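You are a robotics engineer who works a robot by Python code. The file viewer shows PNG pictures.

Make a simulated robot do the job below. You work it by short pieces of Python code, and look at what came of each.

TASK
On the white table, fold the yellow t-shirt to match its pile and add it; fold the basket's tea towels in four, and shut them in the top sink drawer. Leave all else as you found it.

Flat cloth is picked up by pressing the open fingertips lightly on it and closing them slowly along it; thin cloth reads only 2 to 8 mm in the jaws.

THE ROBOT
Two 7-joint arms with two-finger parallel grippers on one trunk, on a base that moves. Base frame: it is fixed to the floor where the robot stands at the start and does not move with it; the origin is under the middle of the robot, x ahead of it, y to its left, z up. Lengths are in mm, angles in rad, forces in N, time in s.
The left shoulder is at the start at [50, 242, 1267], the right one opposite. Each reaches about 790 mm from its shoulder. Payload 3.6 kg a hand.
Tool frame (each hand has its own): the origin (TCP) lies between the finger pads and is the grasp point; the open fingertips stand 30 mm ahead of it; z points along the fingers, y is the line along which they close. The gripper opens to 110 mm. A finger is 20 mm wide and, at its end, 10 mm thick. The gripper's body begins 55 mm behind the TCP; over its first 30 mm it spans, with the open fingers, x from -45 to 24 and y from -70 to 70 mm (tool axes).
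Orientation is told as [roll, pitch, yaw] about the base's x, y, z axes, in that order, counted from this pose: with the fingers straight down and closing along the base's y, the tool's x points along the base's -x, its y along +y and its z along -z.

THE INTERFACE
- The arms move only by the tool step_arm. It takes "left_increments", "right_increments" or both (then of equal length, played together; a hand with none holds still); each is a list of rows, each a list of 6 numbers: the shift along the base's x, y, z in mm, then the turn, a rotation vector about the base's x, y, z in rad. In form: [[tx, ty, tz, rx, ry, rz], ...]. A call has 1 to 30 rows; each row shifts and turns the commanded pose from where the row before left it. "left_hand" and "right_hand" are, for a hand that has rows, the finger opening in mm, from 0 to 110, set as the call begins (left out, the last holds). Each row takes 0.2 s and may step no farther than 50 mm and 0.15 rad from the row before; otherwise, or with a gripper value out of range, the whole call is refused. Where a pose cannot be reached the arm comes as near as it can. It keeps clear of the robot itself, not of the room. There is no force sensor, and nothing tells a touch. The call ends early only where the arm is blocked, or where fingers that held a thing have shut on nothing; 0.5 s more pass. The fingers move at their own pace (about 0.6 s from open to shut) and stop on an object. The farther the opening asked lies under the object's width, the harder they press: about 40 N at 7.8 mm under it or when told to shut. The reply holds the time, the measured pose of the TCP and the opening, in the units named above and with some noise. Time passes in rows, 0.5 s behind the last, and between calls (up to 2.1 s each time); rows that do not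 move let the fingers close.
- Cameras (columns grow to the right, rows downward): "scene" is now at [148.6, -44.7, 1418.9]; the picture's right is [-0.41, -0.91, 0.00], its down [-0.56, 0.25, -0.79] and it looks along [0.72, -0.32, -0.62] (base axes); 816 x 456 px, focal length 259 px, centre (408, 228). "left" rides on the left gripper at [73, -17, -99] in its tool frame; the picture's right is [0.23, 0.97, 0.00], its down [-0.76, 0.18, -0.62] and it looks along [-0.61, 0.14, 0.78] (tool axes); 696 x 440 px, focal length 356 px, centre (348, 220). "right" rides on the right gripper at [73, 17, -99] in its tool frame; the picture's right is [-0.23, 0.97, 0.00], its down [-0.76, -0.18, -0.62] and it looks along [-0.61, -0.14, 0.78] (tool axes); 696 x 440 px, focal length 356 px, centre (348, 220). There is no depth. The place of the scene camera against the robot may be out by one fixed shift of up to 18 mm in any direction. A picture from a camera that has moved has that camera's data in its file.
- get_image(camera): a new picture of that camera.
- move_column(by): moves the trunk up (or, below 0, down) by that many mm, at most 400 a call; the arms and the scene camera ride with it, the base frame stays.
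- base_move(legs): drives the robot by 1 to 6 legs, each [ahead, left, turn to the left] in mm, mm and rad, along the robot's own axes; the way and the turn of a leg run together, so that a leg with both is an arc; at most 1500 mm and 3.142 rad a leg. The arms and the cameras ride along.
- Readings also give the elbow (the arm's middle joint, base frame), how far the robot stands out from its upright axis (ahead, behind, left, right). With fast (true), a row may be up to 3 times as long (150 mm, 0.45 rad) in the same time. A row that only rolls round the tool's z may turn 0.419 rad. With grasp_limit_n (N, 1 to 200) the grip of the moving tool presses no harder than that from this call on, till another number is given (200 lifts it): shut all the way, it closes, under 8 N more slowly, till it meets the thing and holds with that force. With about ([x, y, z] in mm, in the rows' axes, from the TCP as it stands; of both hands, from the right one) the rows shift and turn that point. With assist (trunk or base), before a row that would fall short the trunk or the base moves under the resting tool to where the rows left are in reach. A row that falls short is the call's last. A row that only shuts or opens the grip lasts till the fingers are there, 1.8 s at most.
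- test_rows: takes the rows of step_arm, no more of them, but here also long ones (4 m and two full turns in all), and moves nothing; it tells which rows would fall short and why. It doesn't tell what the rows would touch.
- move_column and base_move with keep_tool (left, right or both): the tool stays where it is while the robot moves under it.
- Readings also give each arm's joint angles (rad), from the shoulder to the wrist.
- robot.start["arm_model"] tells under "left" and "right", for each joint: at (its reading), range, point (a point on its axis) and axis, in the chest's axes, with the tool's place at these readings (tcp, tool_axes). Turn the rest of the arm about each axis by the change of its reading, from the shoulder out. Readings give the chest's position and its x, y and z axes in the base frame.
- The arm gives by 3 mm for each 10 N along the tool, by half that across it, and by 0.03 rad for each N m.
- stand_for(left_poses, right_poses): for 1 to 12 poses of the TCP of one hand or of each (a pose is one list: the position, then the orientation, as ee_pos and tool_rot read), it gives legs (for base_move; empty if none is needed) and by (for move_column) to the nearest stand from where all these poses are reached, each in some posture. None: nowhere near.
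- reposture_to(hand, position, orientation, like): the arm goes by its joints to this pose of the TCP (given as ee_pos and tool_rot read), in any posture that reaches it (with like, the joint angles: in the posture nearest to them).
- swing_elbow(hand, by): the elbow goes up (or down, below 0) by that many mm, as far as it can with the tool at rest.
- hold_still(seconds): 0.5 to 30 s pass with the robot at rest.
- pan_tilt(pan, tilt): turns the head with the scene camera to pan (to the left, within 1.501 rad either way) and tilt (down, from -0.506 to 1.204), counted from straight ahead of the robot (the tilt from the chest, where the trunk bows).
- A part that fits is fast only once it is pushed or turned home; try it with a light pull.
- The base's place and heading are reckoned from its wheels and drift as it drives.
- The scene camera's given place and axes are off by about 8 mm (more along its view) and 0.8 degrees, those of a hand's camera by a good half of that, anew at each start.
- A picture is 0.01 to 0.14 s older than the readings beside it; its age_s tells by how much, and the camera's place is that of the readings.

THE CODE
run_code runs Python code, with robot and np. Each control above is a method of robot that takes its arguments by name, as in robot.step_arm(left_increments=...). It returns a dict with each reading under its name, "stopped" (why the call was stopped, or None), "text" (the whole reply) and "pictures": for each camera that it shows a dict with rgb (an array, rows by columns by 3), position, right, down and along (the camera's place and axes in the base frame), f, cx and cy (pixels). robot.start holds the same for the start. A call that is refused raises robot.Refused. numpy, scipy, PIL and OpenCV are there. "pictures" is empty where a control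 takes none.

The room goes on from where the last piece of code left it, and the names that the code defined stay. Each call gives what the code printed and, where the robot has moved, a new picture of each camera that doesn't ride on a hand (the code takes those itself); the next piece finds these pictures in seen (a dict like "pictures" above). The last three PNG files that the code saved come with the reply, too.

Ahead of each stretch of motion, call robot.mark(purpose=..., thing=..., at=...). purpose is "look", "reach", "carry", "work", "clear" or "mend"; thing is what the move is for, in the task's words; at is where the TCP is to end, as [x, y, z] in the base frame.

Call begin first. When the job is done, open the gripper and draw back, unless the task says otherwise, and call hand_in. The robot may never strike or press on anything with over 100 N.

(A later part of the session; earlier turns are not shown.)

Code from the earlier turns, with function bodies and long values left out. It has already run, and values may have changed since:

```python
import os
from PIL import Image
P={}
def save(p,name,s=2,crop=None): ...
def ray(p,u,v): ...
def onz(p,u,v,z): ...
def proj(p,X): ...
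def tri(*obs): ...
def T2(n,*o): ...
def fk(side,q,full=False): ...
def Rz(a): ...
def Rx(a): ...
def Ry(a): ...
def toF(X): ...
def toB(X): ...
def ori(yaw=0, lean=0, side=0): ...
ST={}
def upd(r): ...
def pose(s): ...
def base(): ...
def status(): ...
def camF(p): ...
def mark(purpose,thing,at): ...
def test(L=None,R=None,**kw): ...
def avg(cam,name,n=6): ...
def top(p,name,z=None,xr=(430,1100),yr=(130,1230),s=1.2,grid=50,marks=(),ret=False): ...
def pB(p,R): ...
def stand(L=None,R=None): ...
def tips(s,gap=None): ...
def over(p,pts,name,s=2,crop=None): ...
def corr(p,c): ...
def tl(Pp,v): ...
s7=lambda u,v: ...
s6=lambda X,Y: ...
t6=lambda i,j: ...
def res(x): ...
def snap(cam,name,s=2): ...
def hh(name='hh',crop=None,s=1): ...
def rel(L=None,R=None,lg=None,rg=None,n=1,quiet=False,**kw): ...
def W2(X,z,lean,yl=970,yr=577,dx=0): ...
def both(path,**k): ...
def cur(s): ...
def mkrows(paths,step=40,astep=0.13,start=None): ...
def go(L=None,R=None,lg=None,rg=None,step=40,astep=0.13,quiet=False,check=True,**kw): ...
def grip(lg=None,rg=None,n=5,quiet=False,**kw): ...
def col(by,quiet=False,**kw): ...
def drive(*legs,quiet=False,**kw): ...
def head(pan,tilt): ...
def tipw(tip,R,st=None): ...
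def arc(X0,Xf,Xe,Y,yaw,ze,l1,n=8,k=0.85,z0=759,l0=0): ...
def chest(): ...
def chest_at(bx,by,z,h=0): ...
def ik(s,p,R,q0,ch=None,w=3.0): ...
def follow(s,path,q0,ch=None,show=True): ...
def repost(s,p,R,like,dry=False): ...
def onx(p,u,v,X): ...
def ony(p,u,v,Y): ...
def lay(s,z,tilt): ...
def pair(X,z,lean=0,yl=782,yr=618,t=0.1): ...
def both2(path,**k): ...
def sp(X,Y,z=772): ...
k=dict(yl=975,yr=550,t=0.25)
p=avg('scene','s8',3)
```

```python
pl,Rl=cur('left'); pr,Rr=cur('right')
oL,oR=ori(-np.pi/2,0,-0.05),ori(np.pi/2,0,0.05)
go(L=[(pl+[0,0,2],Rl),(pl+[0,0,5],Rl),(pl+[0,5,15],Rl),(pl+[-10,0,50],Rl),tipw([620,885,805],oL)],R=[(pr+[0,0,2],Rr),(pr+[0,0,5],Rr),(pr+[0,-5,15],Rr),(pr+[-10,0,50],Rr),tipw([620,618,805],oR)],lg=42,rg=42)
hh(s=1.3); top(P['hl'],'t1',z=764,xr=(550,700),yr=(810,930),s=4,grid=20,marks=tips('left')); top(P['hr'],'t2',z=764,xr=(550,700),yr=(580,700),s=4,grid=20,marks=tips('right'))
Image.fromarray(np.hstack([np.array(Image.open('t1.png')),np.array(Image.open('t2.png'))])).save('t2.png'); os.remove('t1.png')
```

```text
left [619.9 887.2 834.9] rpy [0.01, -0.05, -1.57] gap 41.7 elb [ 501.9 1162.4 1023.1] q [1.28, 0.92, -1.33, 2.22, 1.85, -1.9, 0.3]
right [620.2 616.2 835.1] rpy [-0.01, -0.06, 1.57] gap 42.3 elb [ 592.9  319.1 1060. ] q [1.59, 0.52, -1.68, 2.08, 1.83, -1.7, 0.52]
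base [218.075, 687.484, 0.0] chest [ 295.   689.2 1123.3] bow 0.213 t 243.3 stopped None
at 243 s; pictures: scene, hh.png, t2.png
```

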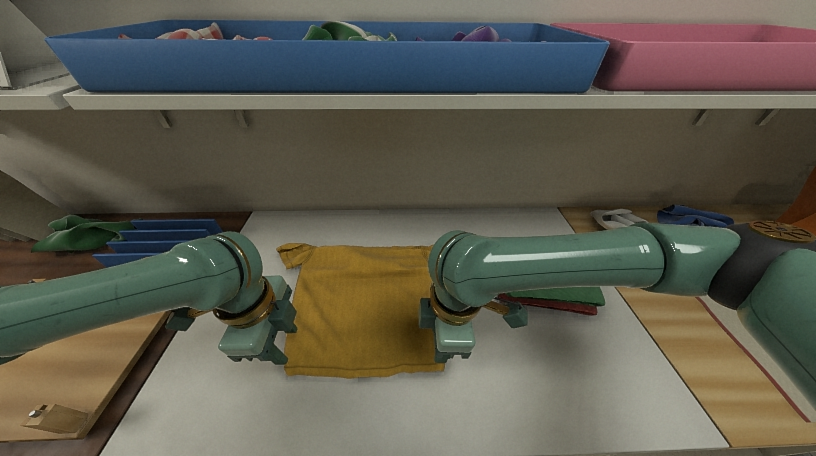

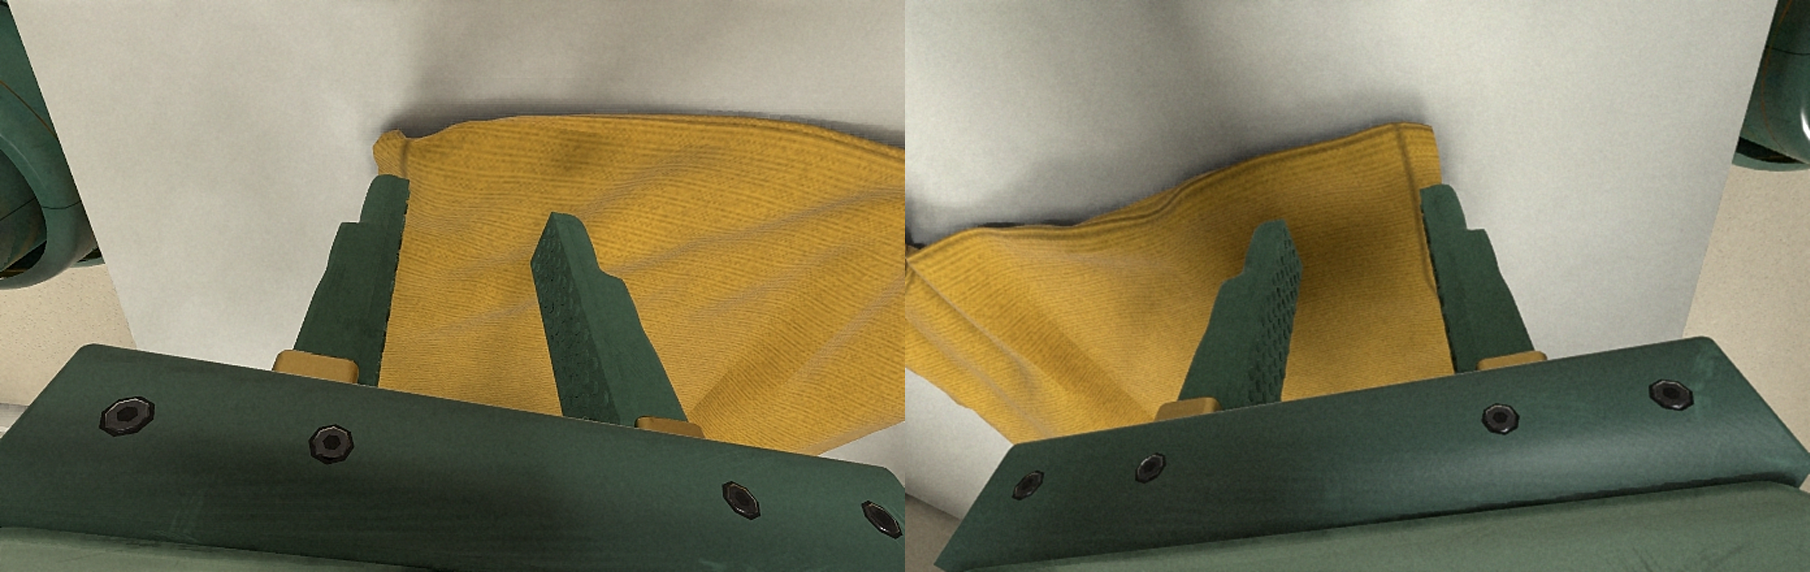

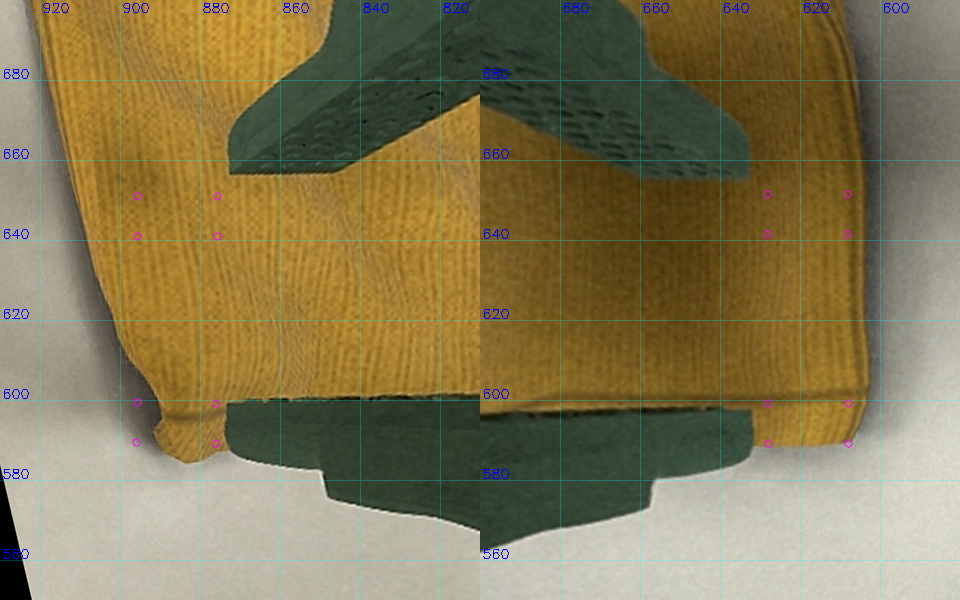

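```python
go(L=[tipw([617,883,772],oL),tipw([617,883,755],oL,8)],R=[tipw([617,615,772],oR),tipw([617,615,755],oR,8)],lg=36,rg=36,quiet=True)
grip(0,0,n=4,grasp_limit_n=35)
go(**both2([(615,790,0)],yl=888,yr=612,t=0.08),step=20,quiet=True)
go(**both2([(580,900,0)],yl=910,yr=615,t=0.12),step=30,quiet=True)
col(310); head(0,0.95)
p=avg('scene','s8',2); save(p,'c1',3,(180,120,560,420)); hh(s=1.2)
```

```text
left [616.5 884.6 789.7] rpy [0.01, -0.05, -1.58] gap 3.9 elb [ 494.6 1156.4  998. ] q [1.16, 0.89, -1.35, 2.16, 1.68, -1.82, 0.22]
right [617.2 613.9 789.4] rpy [0.0, -0.06, 1.58] gap 2.4 elb [ 585.8  319.5 1030. ] q [1.48, 0.51, -1.71, 2.02, 1.7, -1.64, 0.47]
base [218.075, 687.484, 0.0] chest [ 293.7  689.1 1123.2] bow 0.211 t 246.6 stopped None
left [ 579.   913.6 1239.2] rpy [0.01, -0.12, -1.58] gap 3.7 elb [ 428.2 1183.4 1407. ] q [1.44, 1.03, -1.4, 2.17, 2.17, -1.86, 0.15]
right [ 580.3  612.4 1239.3] rpy [-0.0, -0.12, 1.57] gap 2.4 elb [ 522.6  308.4 1467.1] q [1.74, 0.55, -1.74, 2.04, 2.11, -1.56, 0.36]
base [218.075, 687.484, 0.0] chest [ 225.2  689.4 1429.1] bow 0.017 t 253.7 stopped None
[-546.0, 217.0]
at 255 s; pictures: scene, c1.png, hh.png
```

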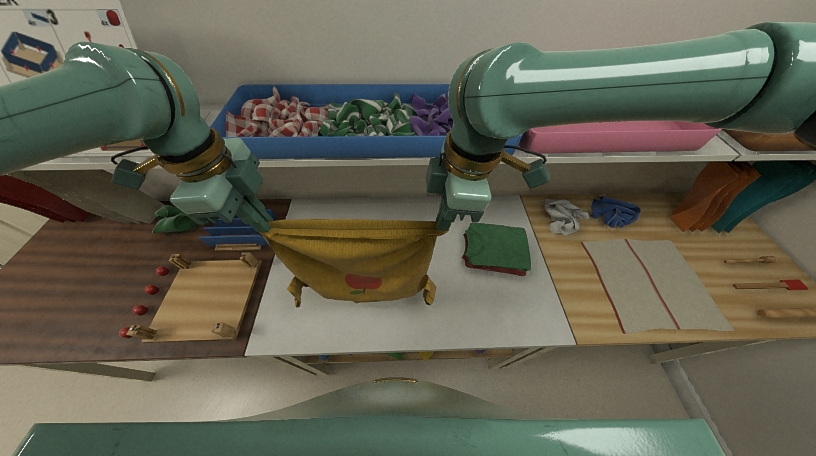

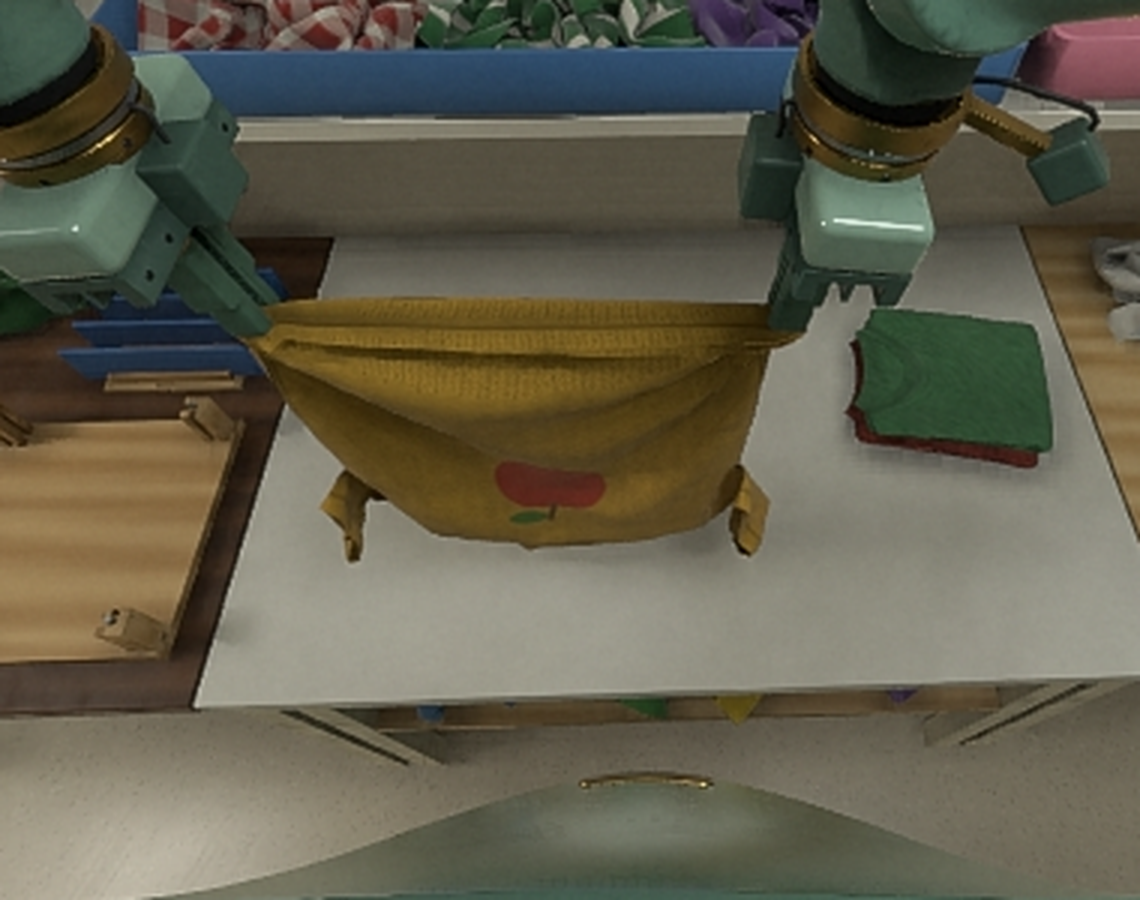

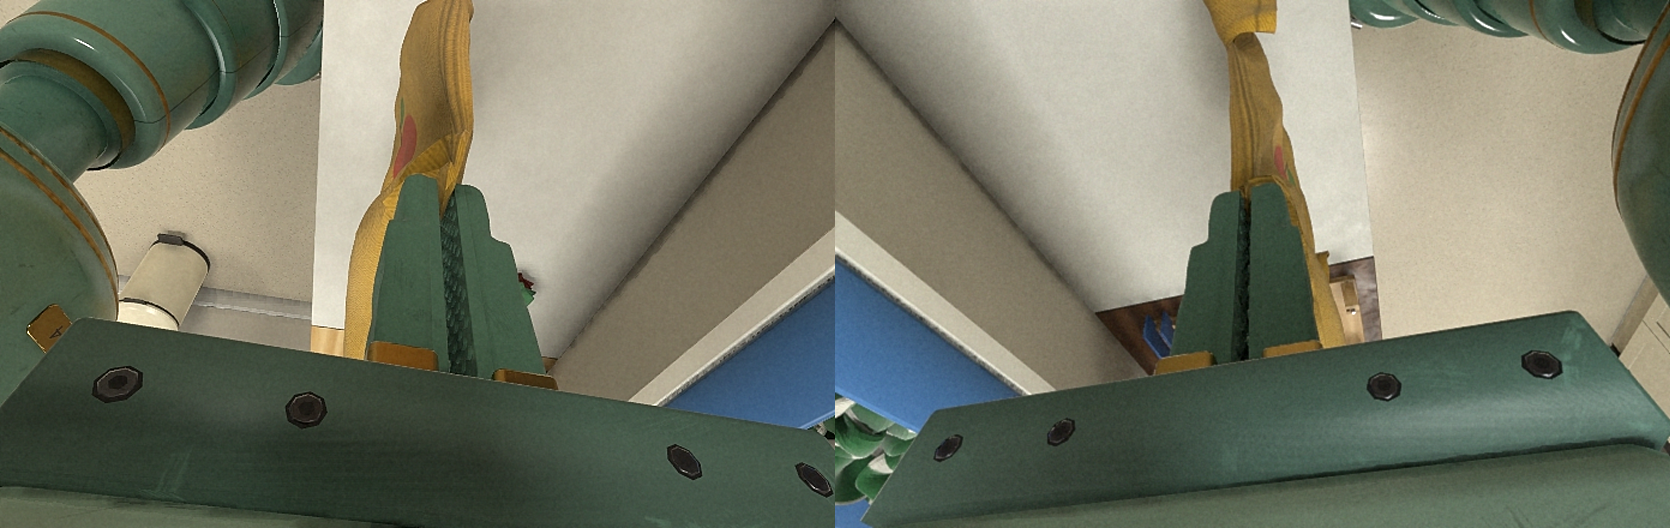

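```python
p=avg('scene','s8',6); save(p,'c1',8,(275,240,450,320))
for n,(u,v) in dict(bottom=(530,548),slL=(352,560),slR=(748,556),apple=(550,485),pitL=(365,483)).items(): print(n,[onx(p,180+u/3,120+v/3,X) for X in (560,580)])
print(tri((p,180+550/3,120+485/3),(P['hl'],405/1.2,145/1.2)),tri((p,180+550/3,120+485/3),(P['hr'],(1279-835)/1.2,160/1.2)))
```

```text
bottom [array([560. , 806. , 892.3]), array([580. , 816.8, 835.2])]
slL [array([560. , 970.4, 863.3]), array([580. , 995.3, 803.8])]
slR [array([560. , 613.7, 868.3]), array([580. , 608.1, 809.2])]
apple [array([ 560. ,  770.9, 1026.1]), array([580. , 778.7, 980.5])]
pitL [array([ 560. ,  904.2, 1031.1]), array([580. , 923.4, 985.9])]
(array([585.4, 783.6, 960. ]), [array([-0.7,  1.4]), array([2.4, 2.3])]) (array([589.5, 778.5, 935.1]), [array([2.8, 3.8]), array([-5. ,  8.2])])
at 255 s; pictures: c1.png
```

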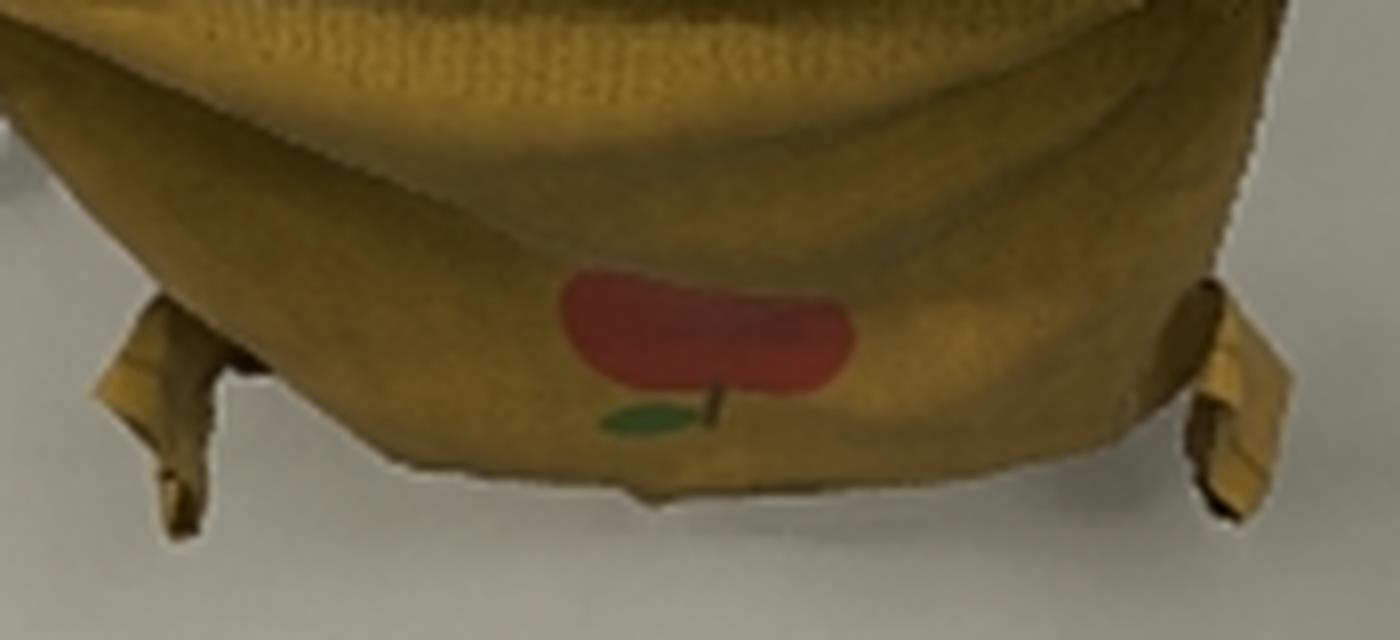

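```python
k=dict(yl=902,yr=623,t=0.12)
print(test(**both2([(570,1310,0.1),(570,1170,0.1)],**k)))
go(**both2([(570,1300,0.1)],**k),quiet=True)
def fastz(dzs,dx=None):
    rows=[[float(x) for x in toB([0 if dx is None else dx[i],0,d])]+[0,0,0] for i,d in enumerate(dzs)]
    r=upd(robot.step_arm(left_increments=rows,right_increments=rows,fast=True)); status(); return r
fastz([-140,140,-140,140,0])
p=avg('scene','s8',1); save(p,'c1',4,(220,170,520,380))
```

```text
every row is in reach
left [ 565.1  905.5 1330.2] rpy [0.09, -0.12, -1.58] gap 3.6 elb [ 428.1 1183.5 1454. ] q [1.69, 1.03, -1.36, 2.24, 2.41, -2.0, 0.31]
right [ 566.   618.8 1330.1] rpy [-0.1, -0.12, 1.58] gap 2.4 elb [ 505.3  309.6 1533.8] q [1.98, 0.55, -1.69, 2.1, 2.3, -1.62, 0.44]
base [218.075, 687.484, 0.0] chest [ 224.6  689.2 1430.1] bow 0.016 t 258.9 stopped None
at 260 s; pictures: scene, c1.png
```

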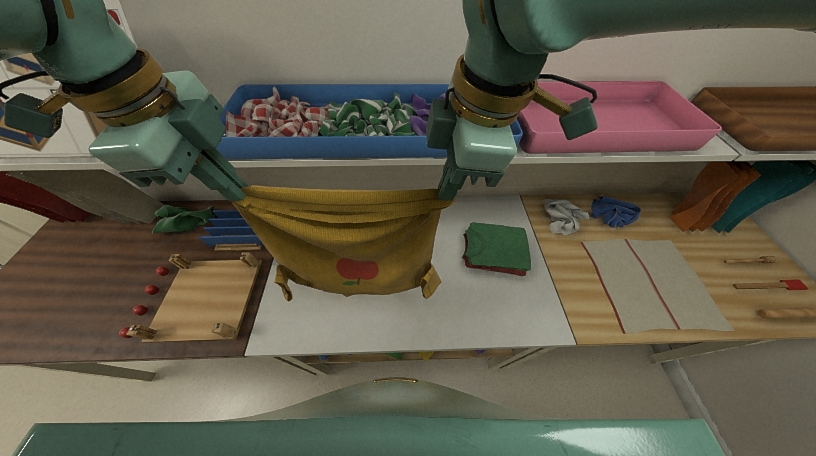

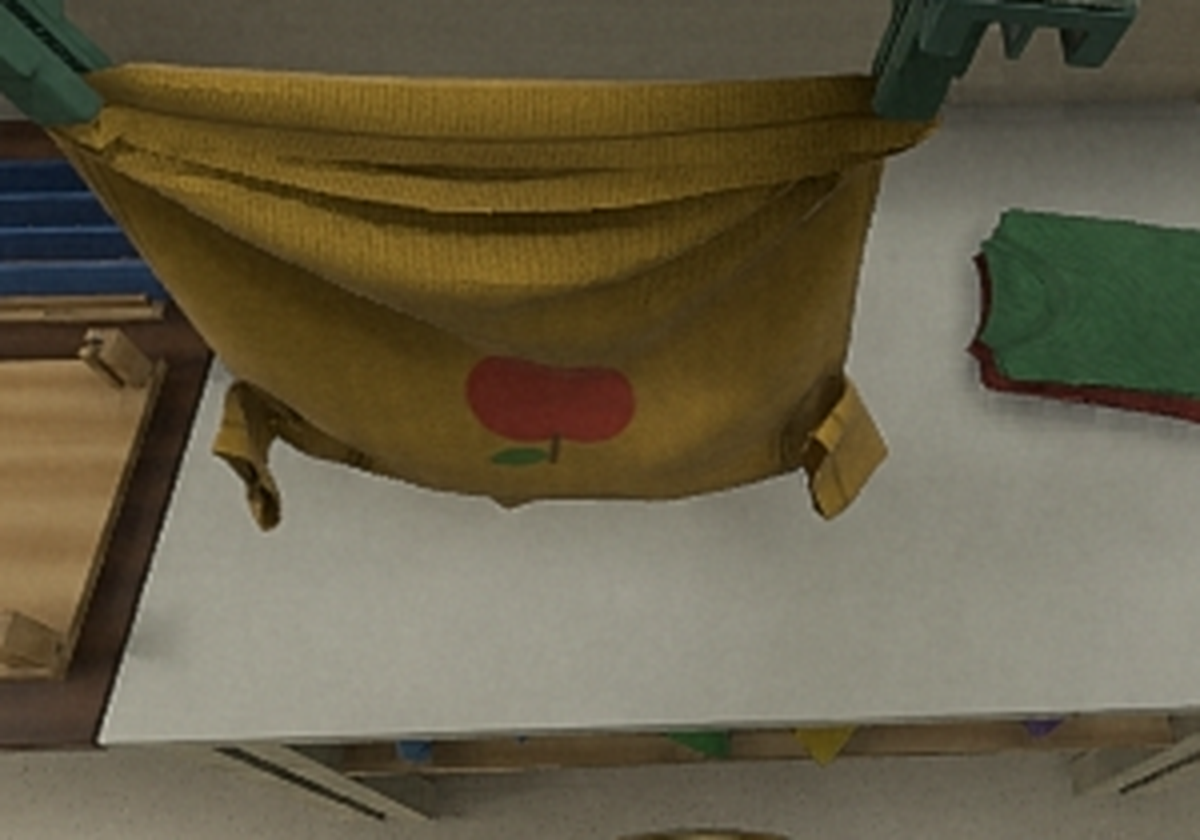

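```python
t0=ST['time']; fastz([0,0,0,0,0,0,0,0],[60,-130,130,-130,130,-130,70,0]); print(ST['time']-t0)
p=avg('scene','s8',1); save(p,'c1',4,(220,170,520,380)); hh(s=1.0)
```

```text
left [ 573.6  905.3 1328.3] rpy [0.09, -0.12, -1.58] gap 3.6 elb [ 431.7 1181.7 1452. ] q [1.66, 1.02, -1.34, 2.22, 2.39, -2.0, 0.3]
right [ 573.1  619.2 1327.3] rpy [-0.09, -0.12, 1.59] gap 2.4 elb [ 508.4  309.8 1528.9] q [1.95, 0.55, -1.68, 2.09, 2.28, -1.63, 0.43]
base [218.075, 687.484, 0.0] chest [ 225.8  689.1 1432.5] bow 0.017 t 263.5 stopped None
4.600000000000023
at 266 s; pictures: scene, c1.png, hh.png
```

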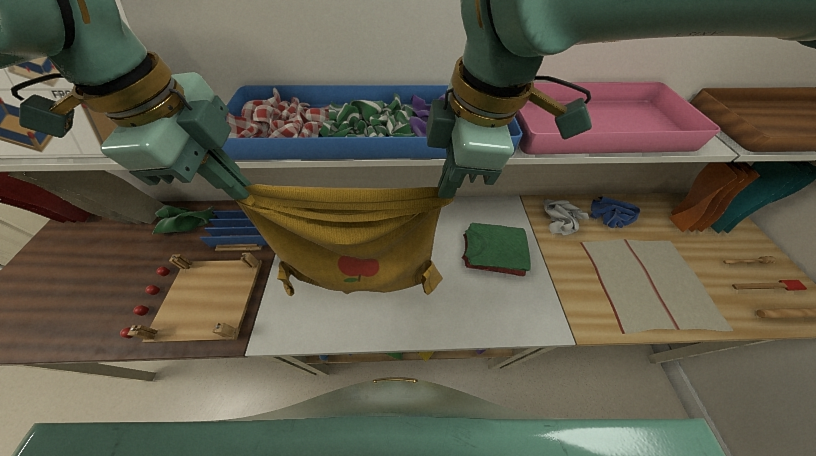

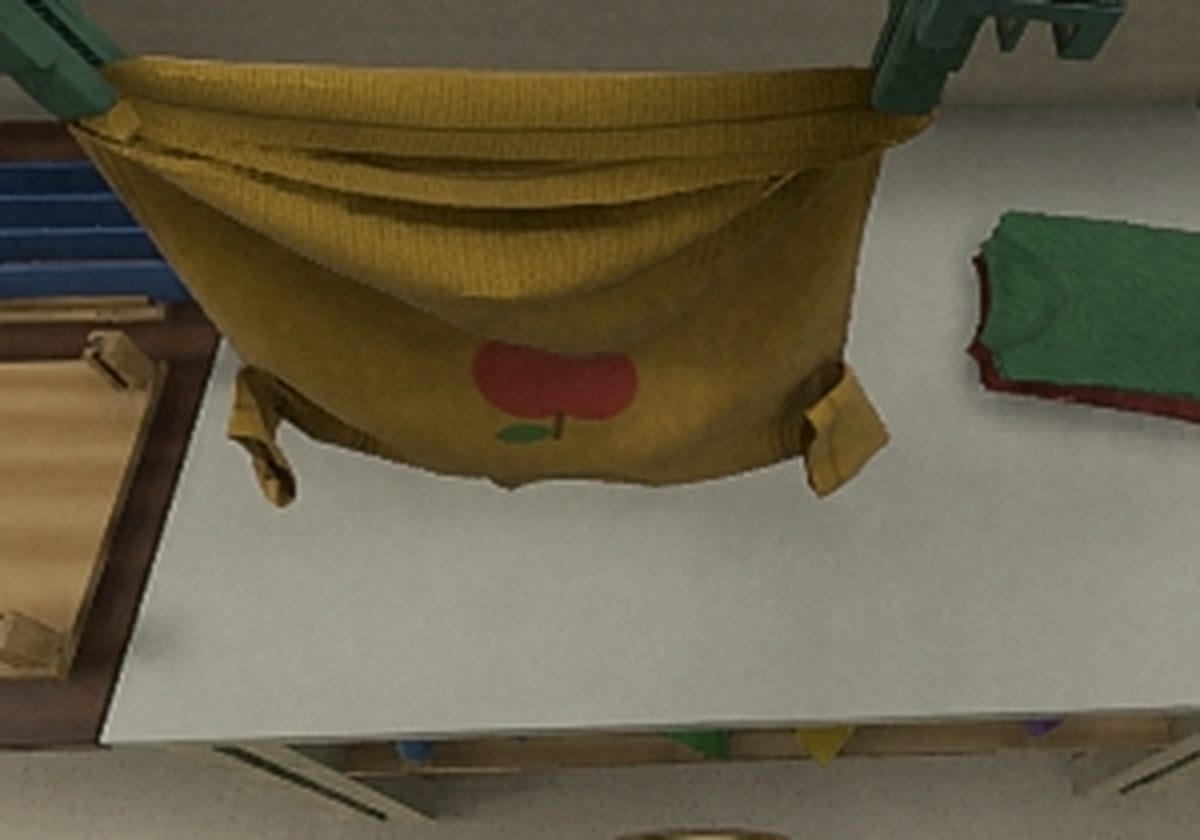

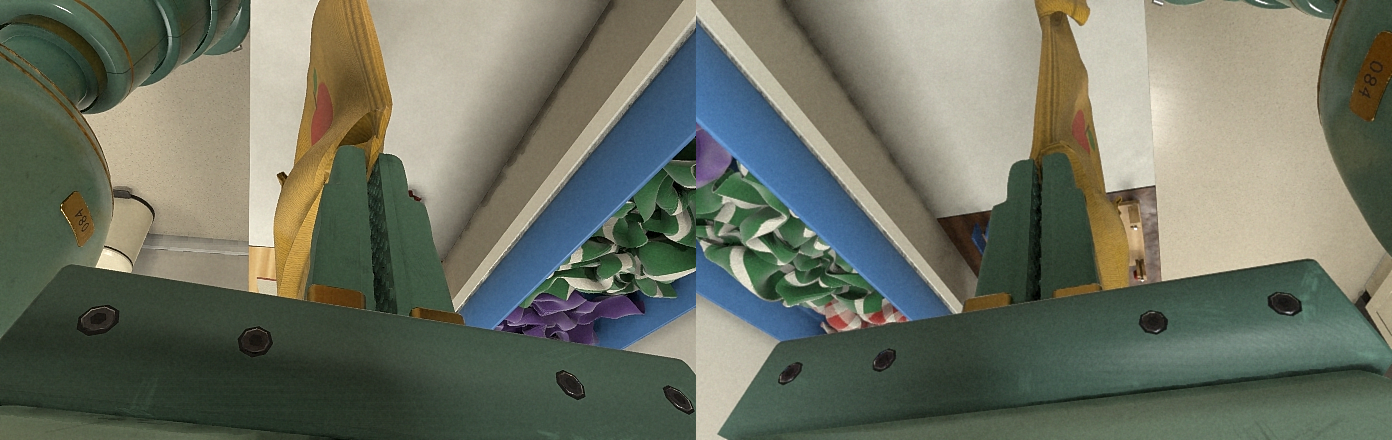

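```python
k=dict(yl=905,yr=623,t=0.12)
for X,ln in ((435,-0.2),(445,-0.2),(450,-0.1)):
    t=test(**both2([(X+40,1230,-0.1),(X,1190,ln),(X,1125,ln),(540,1100,0),(730,940,0.25)],**k)); print(X,t[:200])
    if 'every' in t: break
go(**both2([(X+40,1230,-0.1),(X,1190,ln),(X,1125,ln)],**k),step=25,quiet=True)
p=avg('scene','s8',1); save(p,'c1',3,(180,200,560,456))
k=dict(yl=935,yr=650,t=0.12)
go(**both2([(540,1105,0),(640,1030,0.1),(730,945,0.25)],**k),step=22)
p=avg('scene','s8',2); top(p,'t1',z=764,xr=(430,860),yr=(480,1080),s=1.8)
```

```text
435 every row is in reach
left [723.6 938.8 974.5] rpy [0.24, -0.11, -1.6] gap 3.2 elb [ 453.2 1102.6 1273. ] q [0.92, 0.67, -1.38, 1.3, 1.35, -1.1, -0.6]
right [723.2 645.7 973.9] rpy [-0.24, -0.12, 1.61] gap 2.4 elb [ 523.8  418.2 1293.1] q [1.15, 0.18, -1.81, 1.1, 1.39, -1.03, -0.18]
base [218.075, 687.484, 0.0] chest [ 225.   689.1 1432. ] bow 0.016 t 273.8 stopped None
at 274 s; pictures: scene, c1.png, t1.png
```

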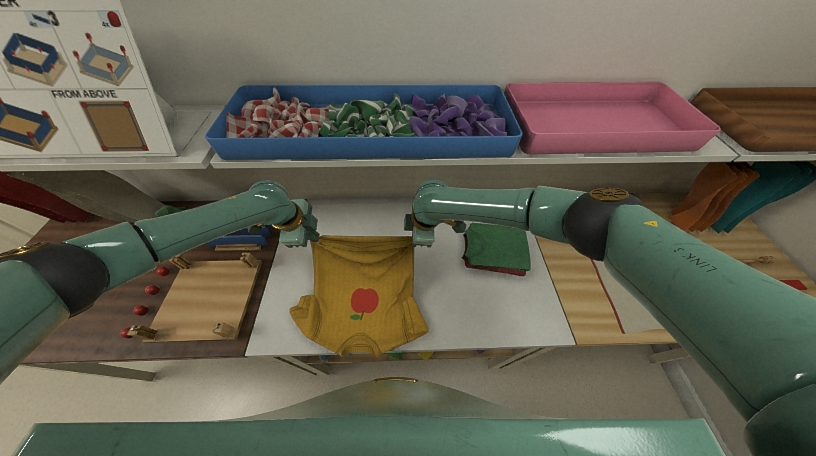

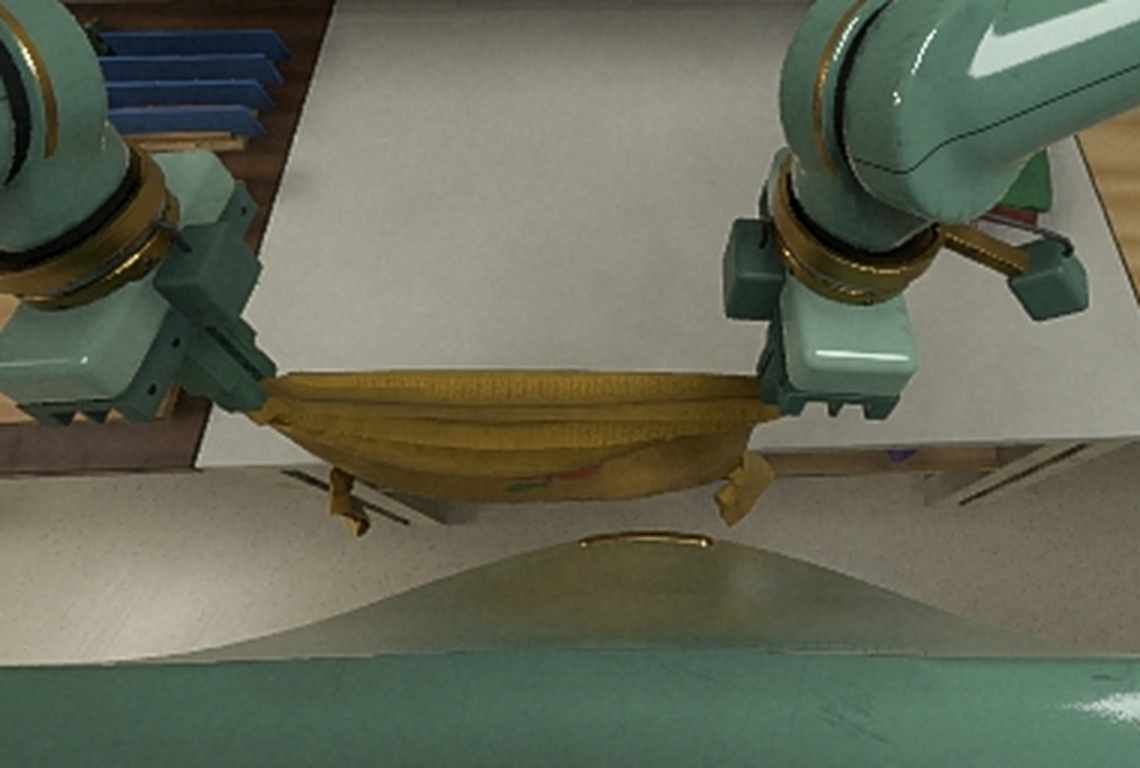

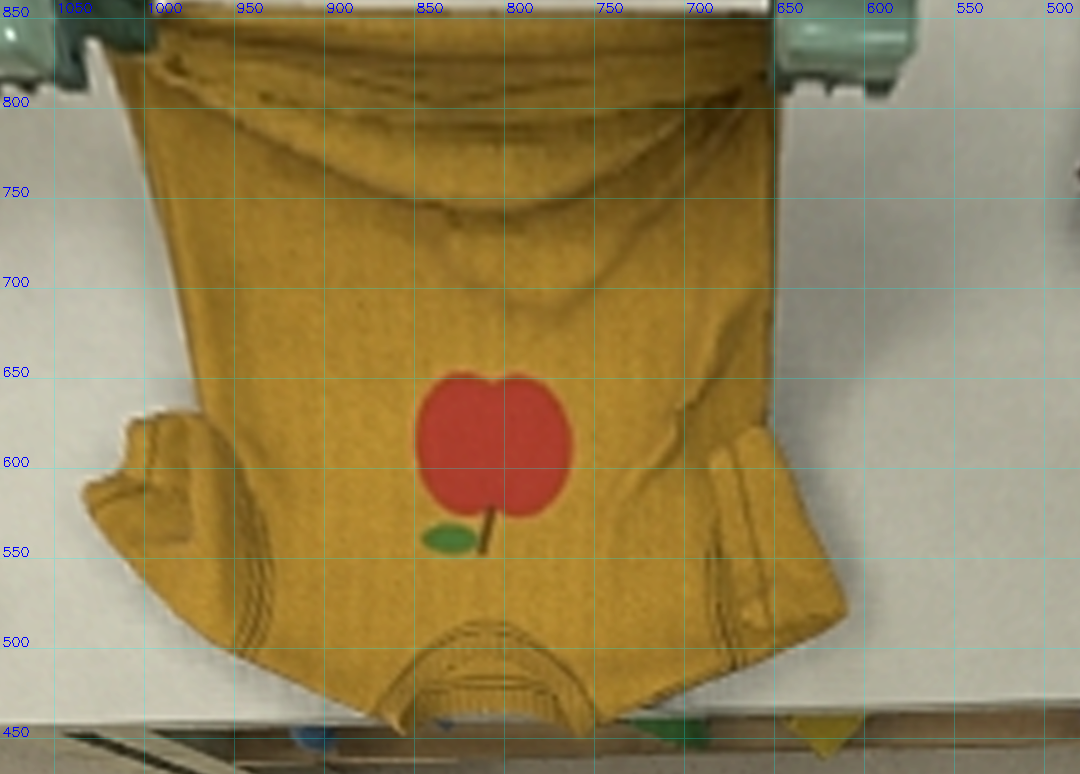

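```python
col(-310,keep_tool='both',quiet=True); head(0,0.8)
k=dict(yl=940,yr=655,t=0.12)
go(**both2([(820,855,0.35),(878,795,0.3),(892,775,0.2)],**k),step=22,quiet=True)
pl,Rl=cur('left'); pr,Rr=cur('right')
def rl(p,R,o): return [(p+[0,0,1],R),(p+[0,0,2],R),(p+[3,0,3],R),(p+[22,o*3,0],R,10),(p+[22,o*10,40],R)]
go(L=rl(pl,Rl,1)+[([760,1090,870],ori(-np.pi/2,0,-0.15))],R=rl(pr,Rr,-1)+[([740,540,870],ori(np.pi/2,0,0.15))],lg=40,rg=40)
p=avg('scene','s8',4); top(p,'t1',z=764,xr=(430,960),yr=(520,1100),s=2)
```

```text
left [ 760.4 1090.2  870.1] rpy [0.0, -0.15, -1.57] gap 40.3 elb [ 478.8 1190.9 1058.2] q [1.36, 1.06, -1.15, 1.46, 2.1, -1.87, -0.63]
right [739.7 540.2 869.8] rpy [-0.0, -0.15, 1.57] gap 40.3 elb [ 573.6  274.8 1085.9] q [1.66, 0.68, -1.6, 1.73, 2.01, -1.61, -0.04]
base [217.976, 687.474, 0.0] chest [ 295.   689.3 1122.3] bow 0.214 t 287.2 stopped None
at 287 s; pictures: scene, t1.png
```

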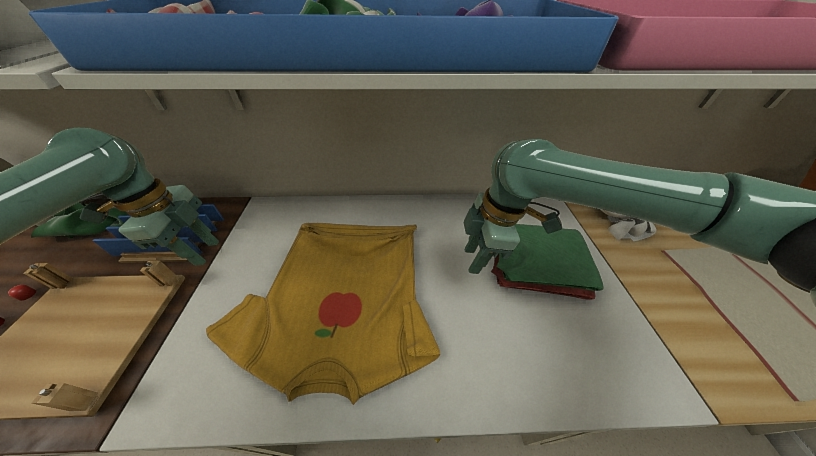

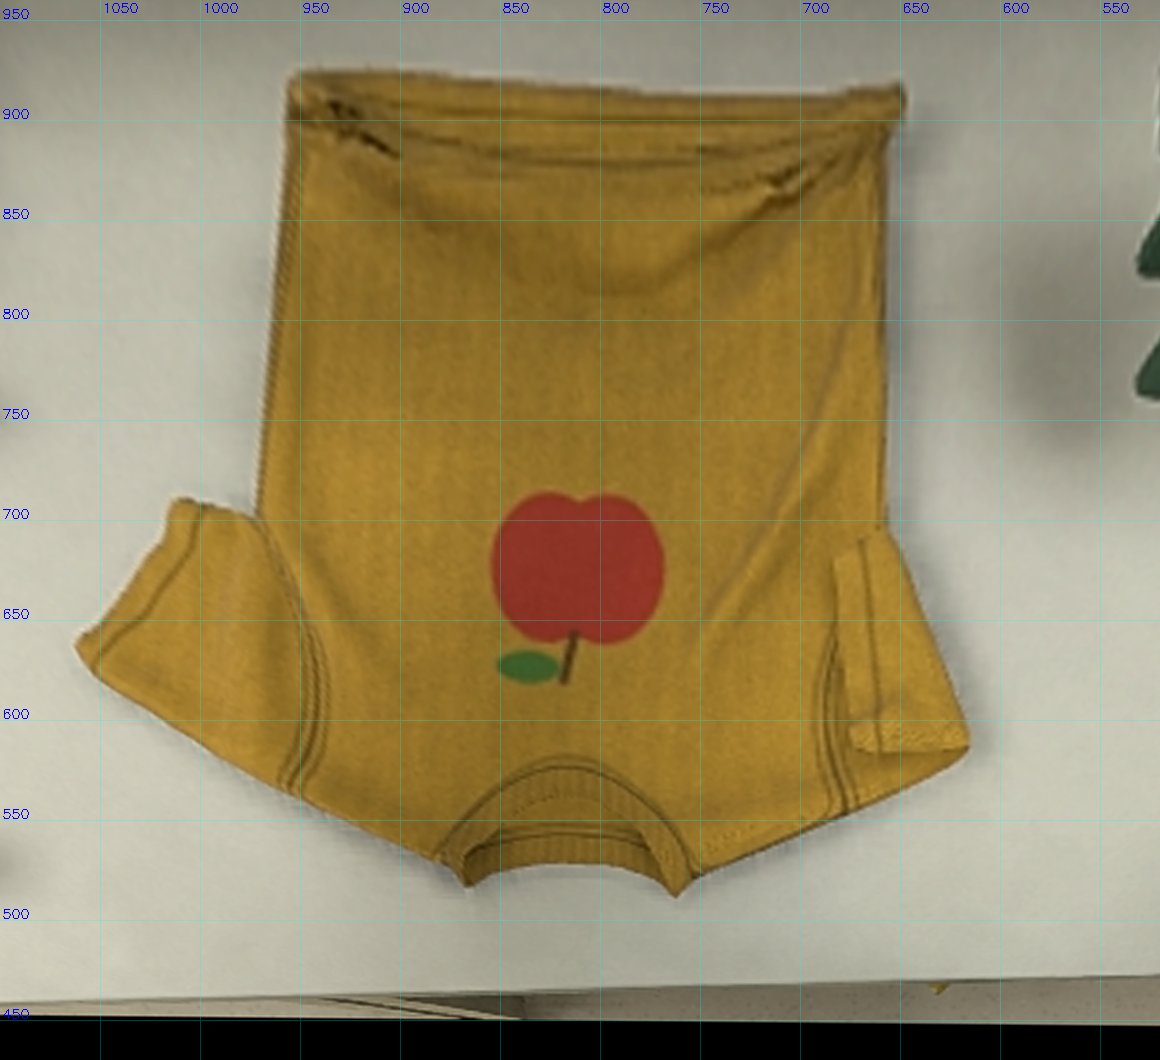

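```python
oR=ori(0.25,0.1); oL=ori(0,0.45)
mark('mend','yellow t-shirt',[975,803,790])
go(L=[([790,930,850],ori(-0.6,0.3)),tipw([835,806,790],oL)],R=[([640,680,850],ori(0.7,0.1)),tipw([615,790,790],oR)],lg=110,rg=80,quiet=True)
go(L=[tipw([838,806,775],oL),tipw([842,806,766,],oL,6)],R=[tipw([615,790,770],oR),tipw([615,790,755.5],oR,6)])
go(L=[tipw([880,805,763.5],oL),tipw([975,803,763.5],ori(0,0.5))],step=14)
go(L=[tipw([970,830,810],ori(0,0.5))],quiet=True)
p=avg('scene','s8',3); top(p,'t1',z=764,xr=(750,1020),yr=(600,1000),s=3); over(snap('left','hl',0),[],'hl',1.2)
```

```text
left [829.2 806.5 793.5] rpy [-0.0, -0.45, -0.0] gap 110.0 elb [ 576.8 1040.6  989.2] q [1.3, 0.45, -1.37, 1.52, 1.2, -1.55, 1.55]
right [612.4 790.4 789.8] rpy [-0.01, -0.09, 0.25] gap 80.2 elb [ 616.5  517.8 1080.9] q [1.69, -0.14, -1.94, 1.58, 1.79, -1.45, 1.96]
base [218.075, 687.484, 0.0] chest [ 294.4  689.1 1123.5] bow 0.212 t 291.6 stopped None
left [961.9 804.1 790.8] rpy [0.0, -0.5, -0.01] gap 110.0 elb [ 610.4  915.3 1017. ] q [1.43, 0.04, -1.3, 0.56, 1.2, -1.14, 0.91]
right [613.2 790.7 789.8] rpy [-0.01, -0.1, 0.25] gap 80.2 elb [ 616.5  517.8 1080.9] q [1.69, -0.14, -1.94, 1.59, 1.78, -1.45, 1.97]
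base [218.075, 687.484, 0.0] chest [ 294.7  688.9 1122.8] bow 0.213 t 294.2 stopped None
at 295 s; pictures: scene, t1.png, hl.png
```

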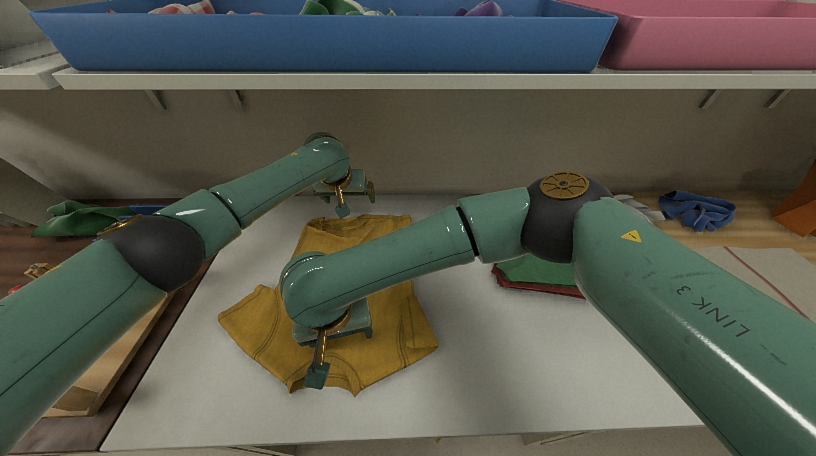

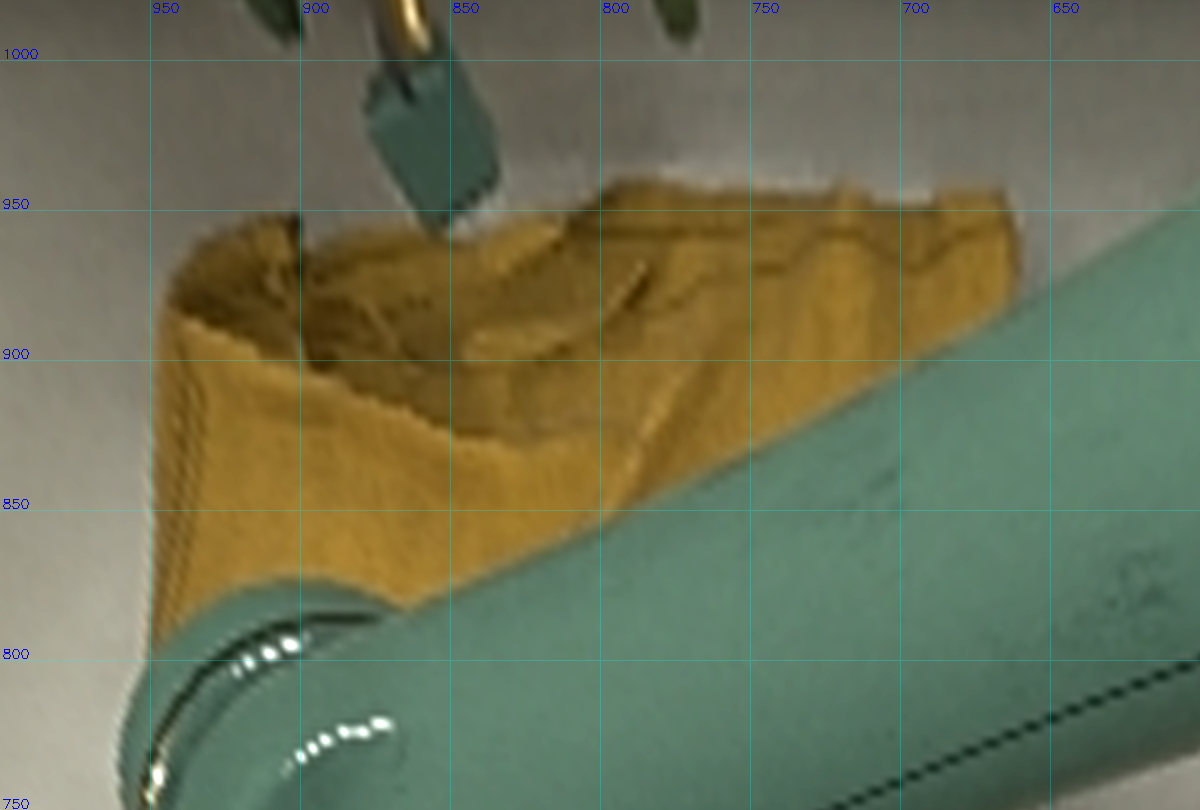

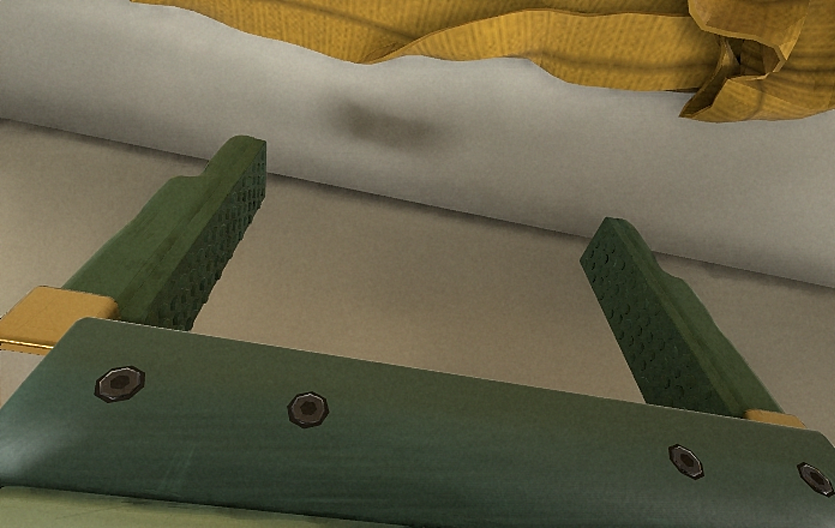

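```python
oL=ori(0.35,0.3)
go(L=[tipw([900,880,830],ori(0.2,0.4)),tipw([850,895,820],oL)])
p=snap('left','hl',0); im=over(p,[],None,2); Image.fromarray(im[::-1,::-1]).save('hl.png'); top(p,'t1',z=765,xr=(780,1000),yr=(740,1020),s=3.5,grid=20)
```

```text
left [841.7 896.  849.2] rpy [-0.11, -0.29, 0.37] gap 110.0 elb [ 568.2 1089.1 1026. ] q [1.4, 0.62, -1.27, 1.5, 1.54, -1.69, 1.7]
right [613.1 790.6 789.8] rpy [-0.01, -0.1, 0.25] gap 80.2 elb [ 616.5  517.8 1080.9] q [1.69, -0.14, -1.94, 1.59, 1.78, -1.45, 1.97]
base [218.075, 687.484, 0.0] chest [ 294.7  688.8 1123.1] bow 0.212 t 296.8 stopped None
at 297 s; pictures: scene, hl.png, t1.png
```

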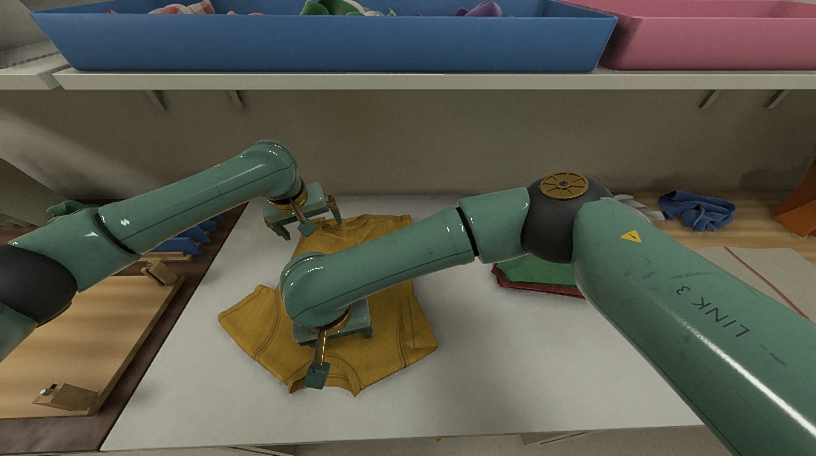

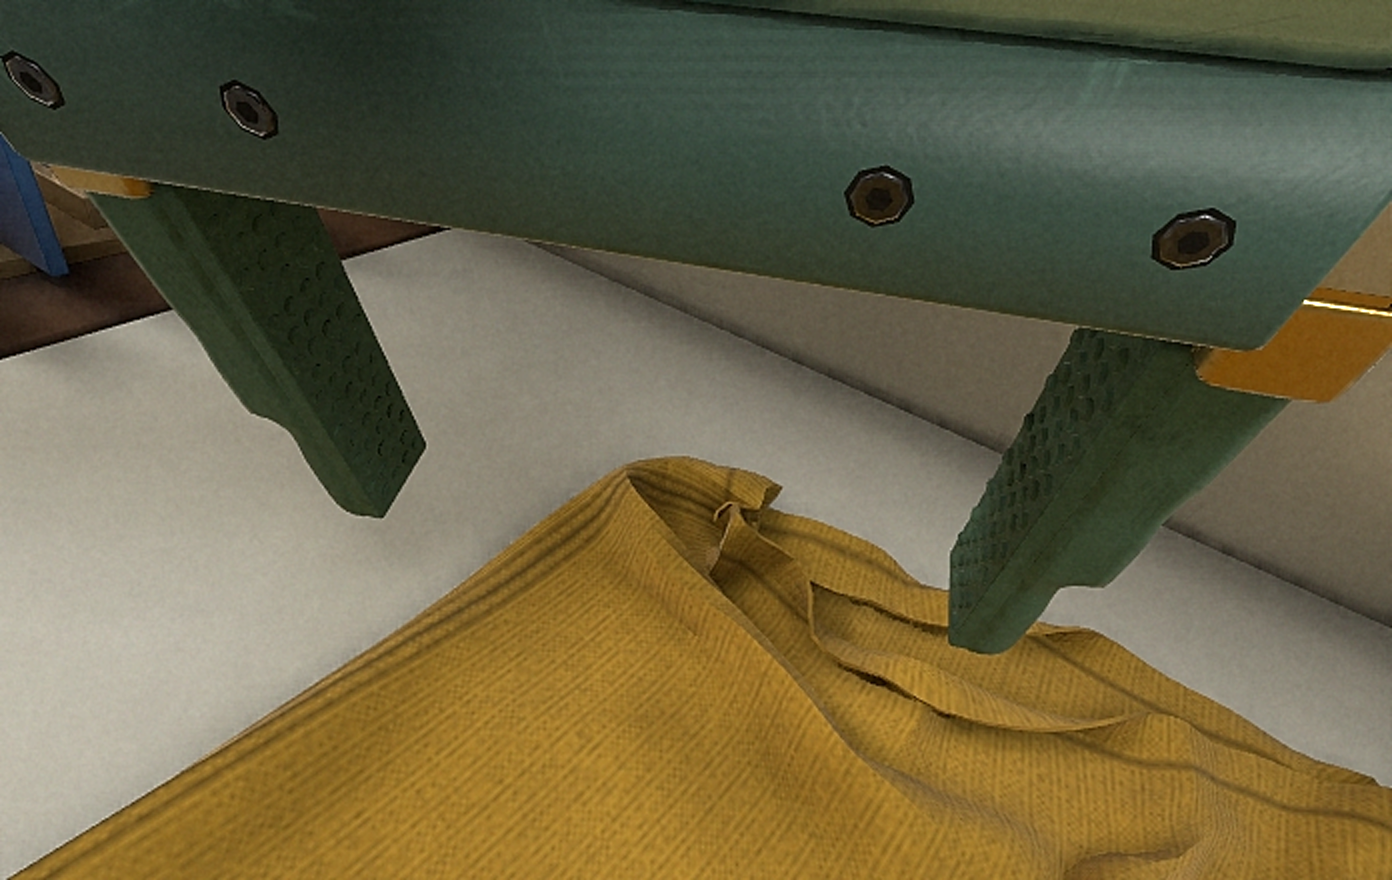

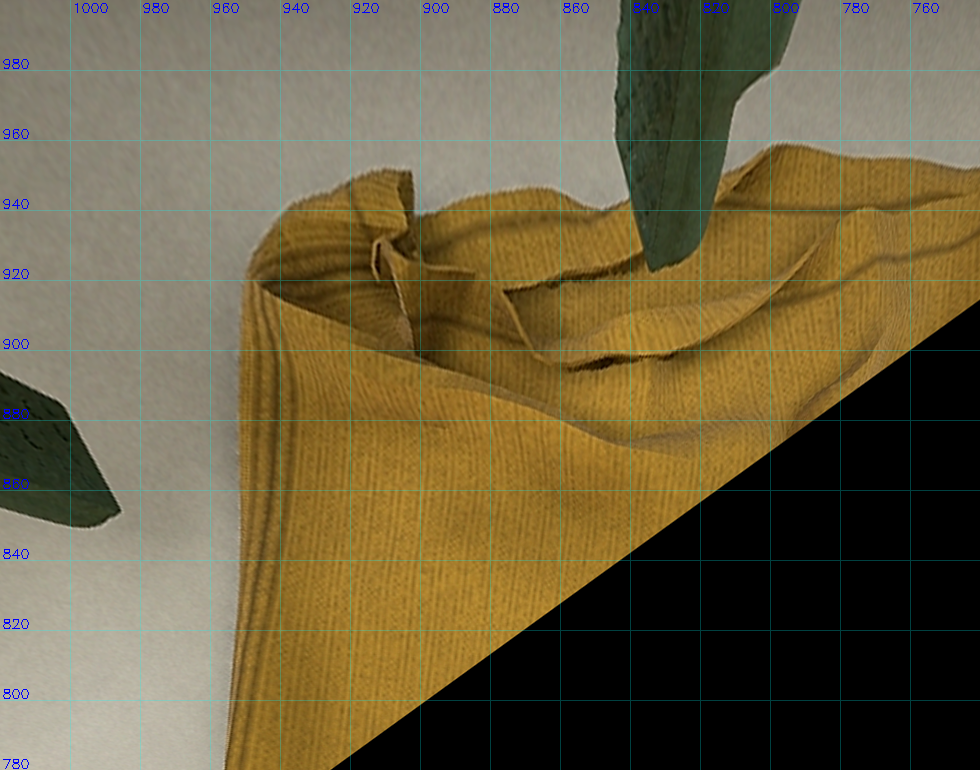

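```python
oL=ori(0,0.42)
go(L=[tipw([925,908,810],oL),tipw([942,912,778],oL,15),tipw([942,912,762.5],oL,7)],lg=0)
go(L=[tipw([960,945,762],oL),tipw([966,975,762],oL),tipw([964,978,775],oL,8),tipw([900,990,830],ori(0,0.3),30)],step=12)
p=avg('scene','s8',3); top(p,'t1',z=764,xr=(750,1020),yr=(600,1050),s=2.5); p=snap('left','hl',0); im=over(p,[],None,1.3); Image.fromarray(im[::-1,::-1]).save('hl.png')
```

```text
left [930.1 912.5 791.1] rpy [-0.0, -0.42, -0.0] gap 24.7 elb [ 589.1 1027.9 1004. ] q [1.35, 0.4, -1.23, 0.95, 1.3, -1.3, 0.92]
right [613.  790.7 789.8] rpy [-0.01, -0.1, 0.25] gap 80.2 elb [ 616.5  517.8 1080.9] q [1.69, -0.14, -1.94, 1.58, 1.78, -1.45, 1.97]
base [218.075, 687.484, 0.0] chest [ 294.4  688.8 1123.2] bow 0.212 t 299.0 stopped None
left [891.7 990.7 858.7] rpy [-0.0, -0.3, -0.01] gap 3.2 elb [ 566.2 1098.5 1038. ] q [1.43, 0.65, -1.2, 1.19, 1.59, -1.6, 0.96]
right [613.1 790.8 789.7] rpy [-0.01, -0.1, 0.25] gap 80.2 elb [ 616.5  517.8 1080.9] q [1.69, -0.14, -1.94, 1.59, 1.78, -1.45, 1.97]
base [218.075, 687.484, 0.0] chest [ 294.9  688.8 1123. ] bow 0.213 t 302.6 stopped None
at 303 s; pictures: scene, t1.png, hl.png
```

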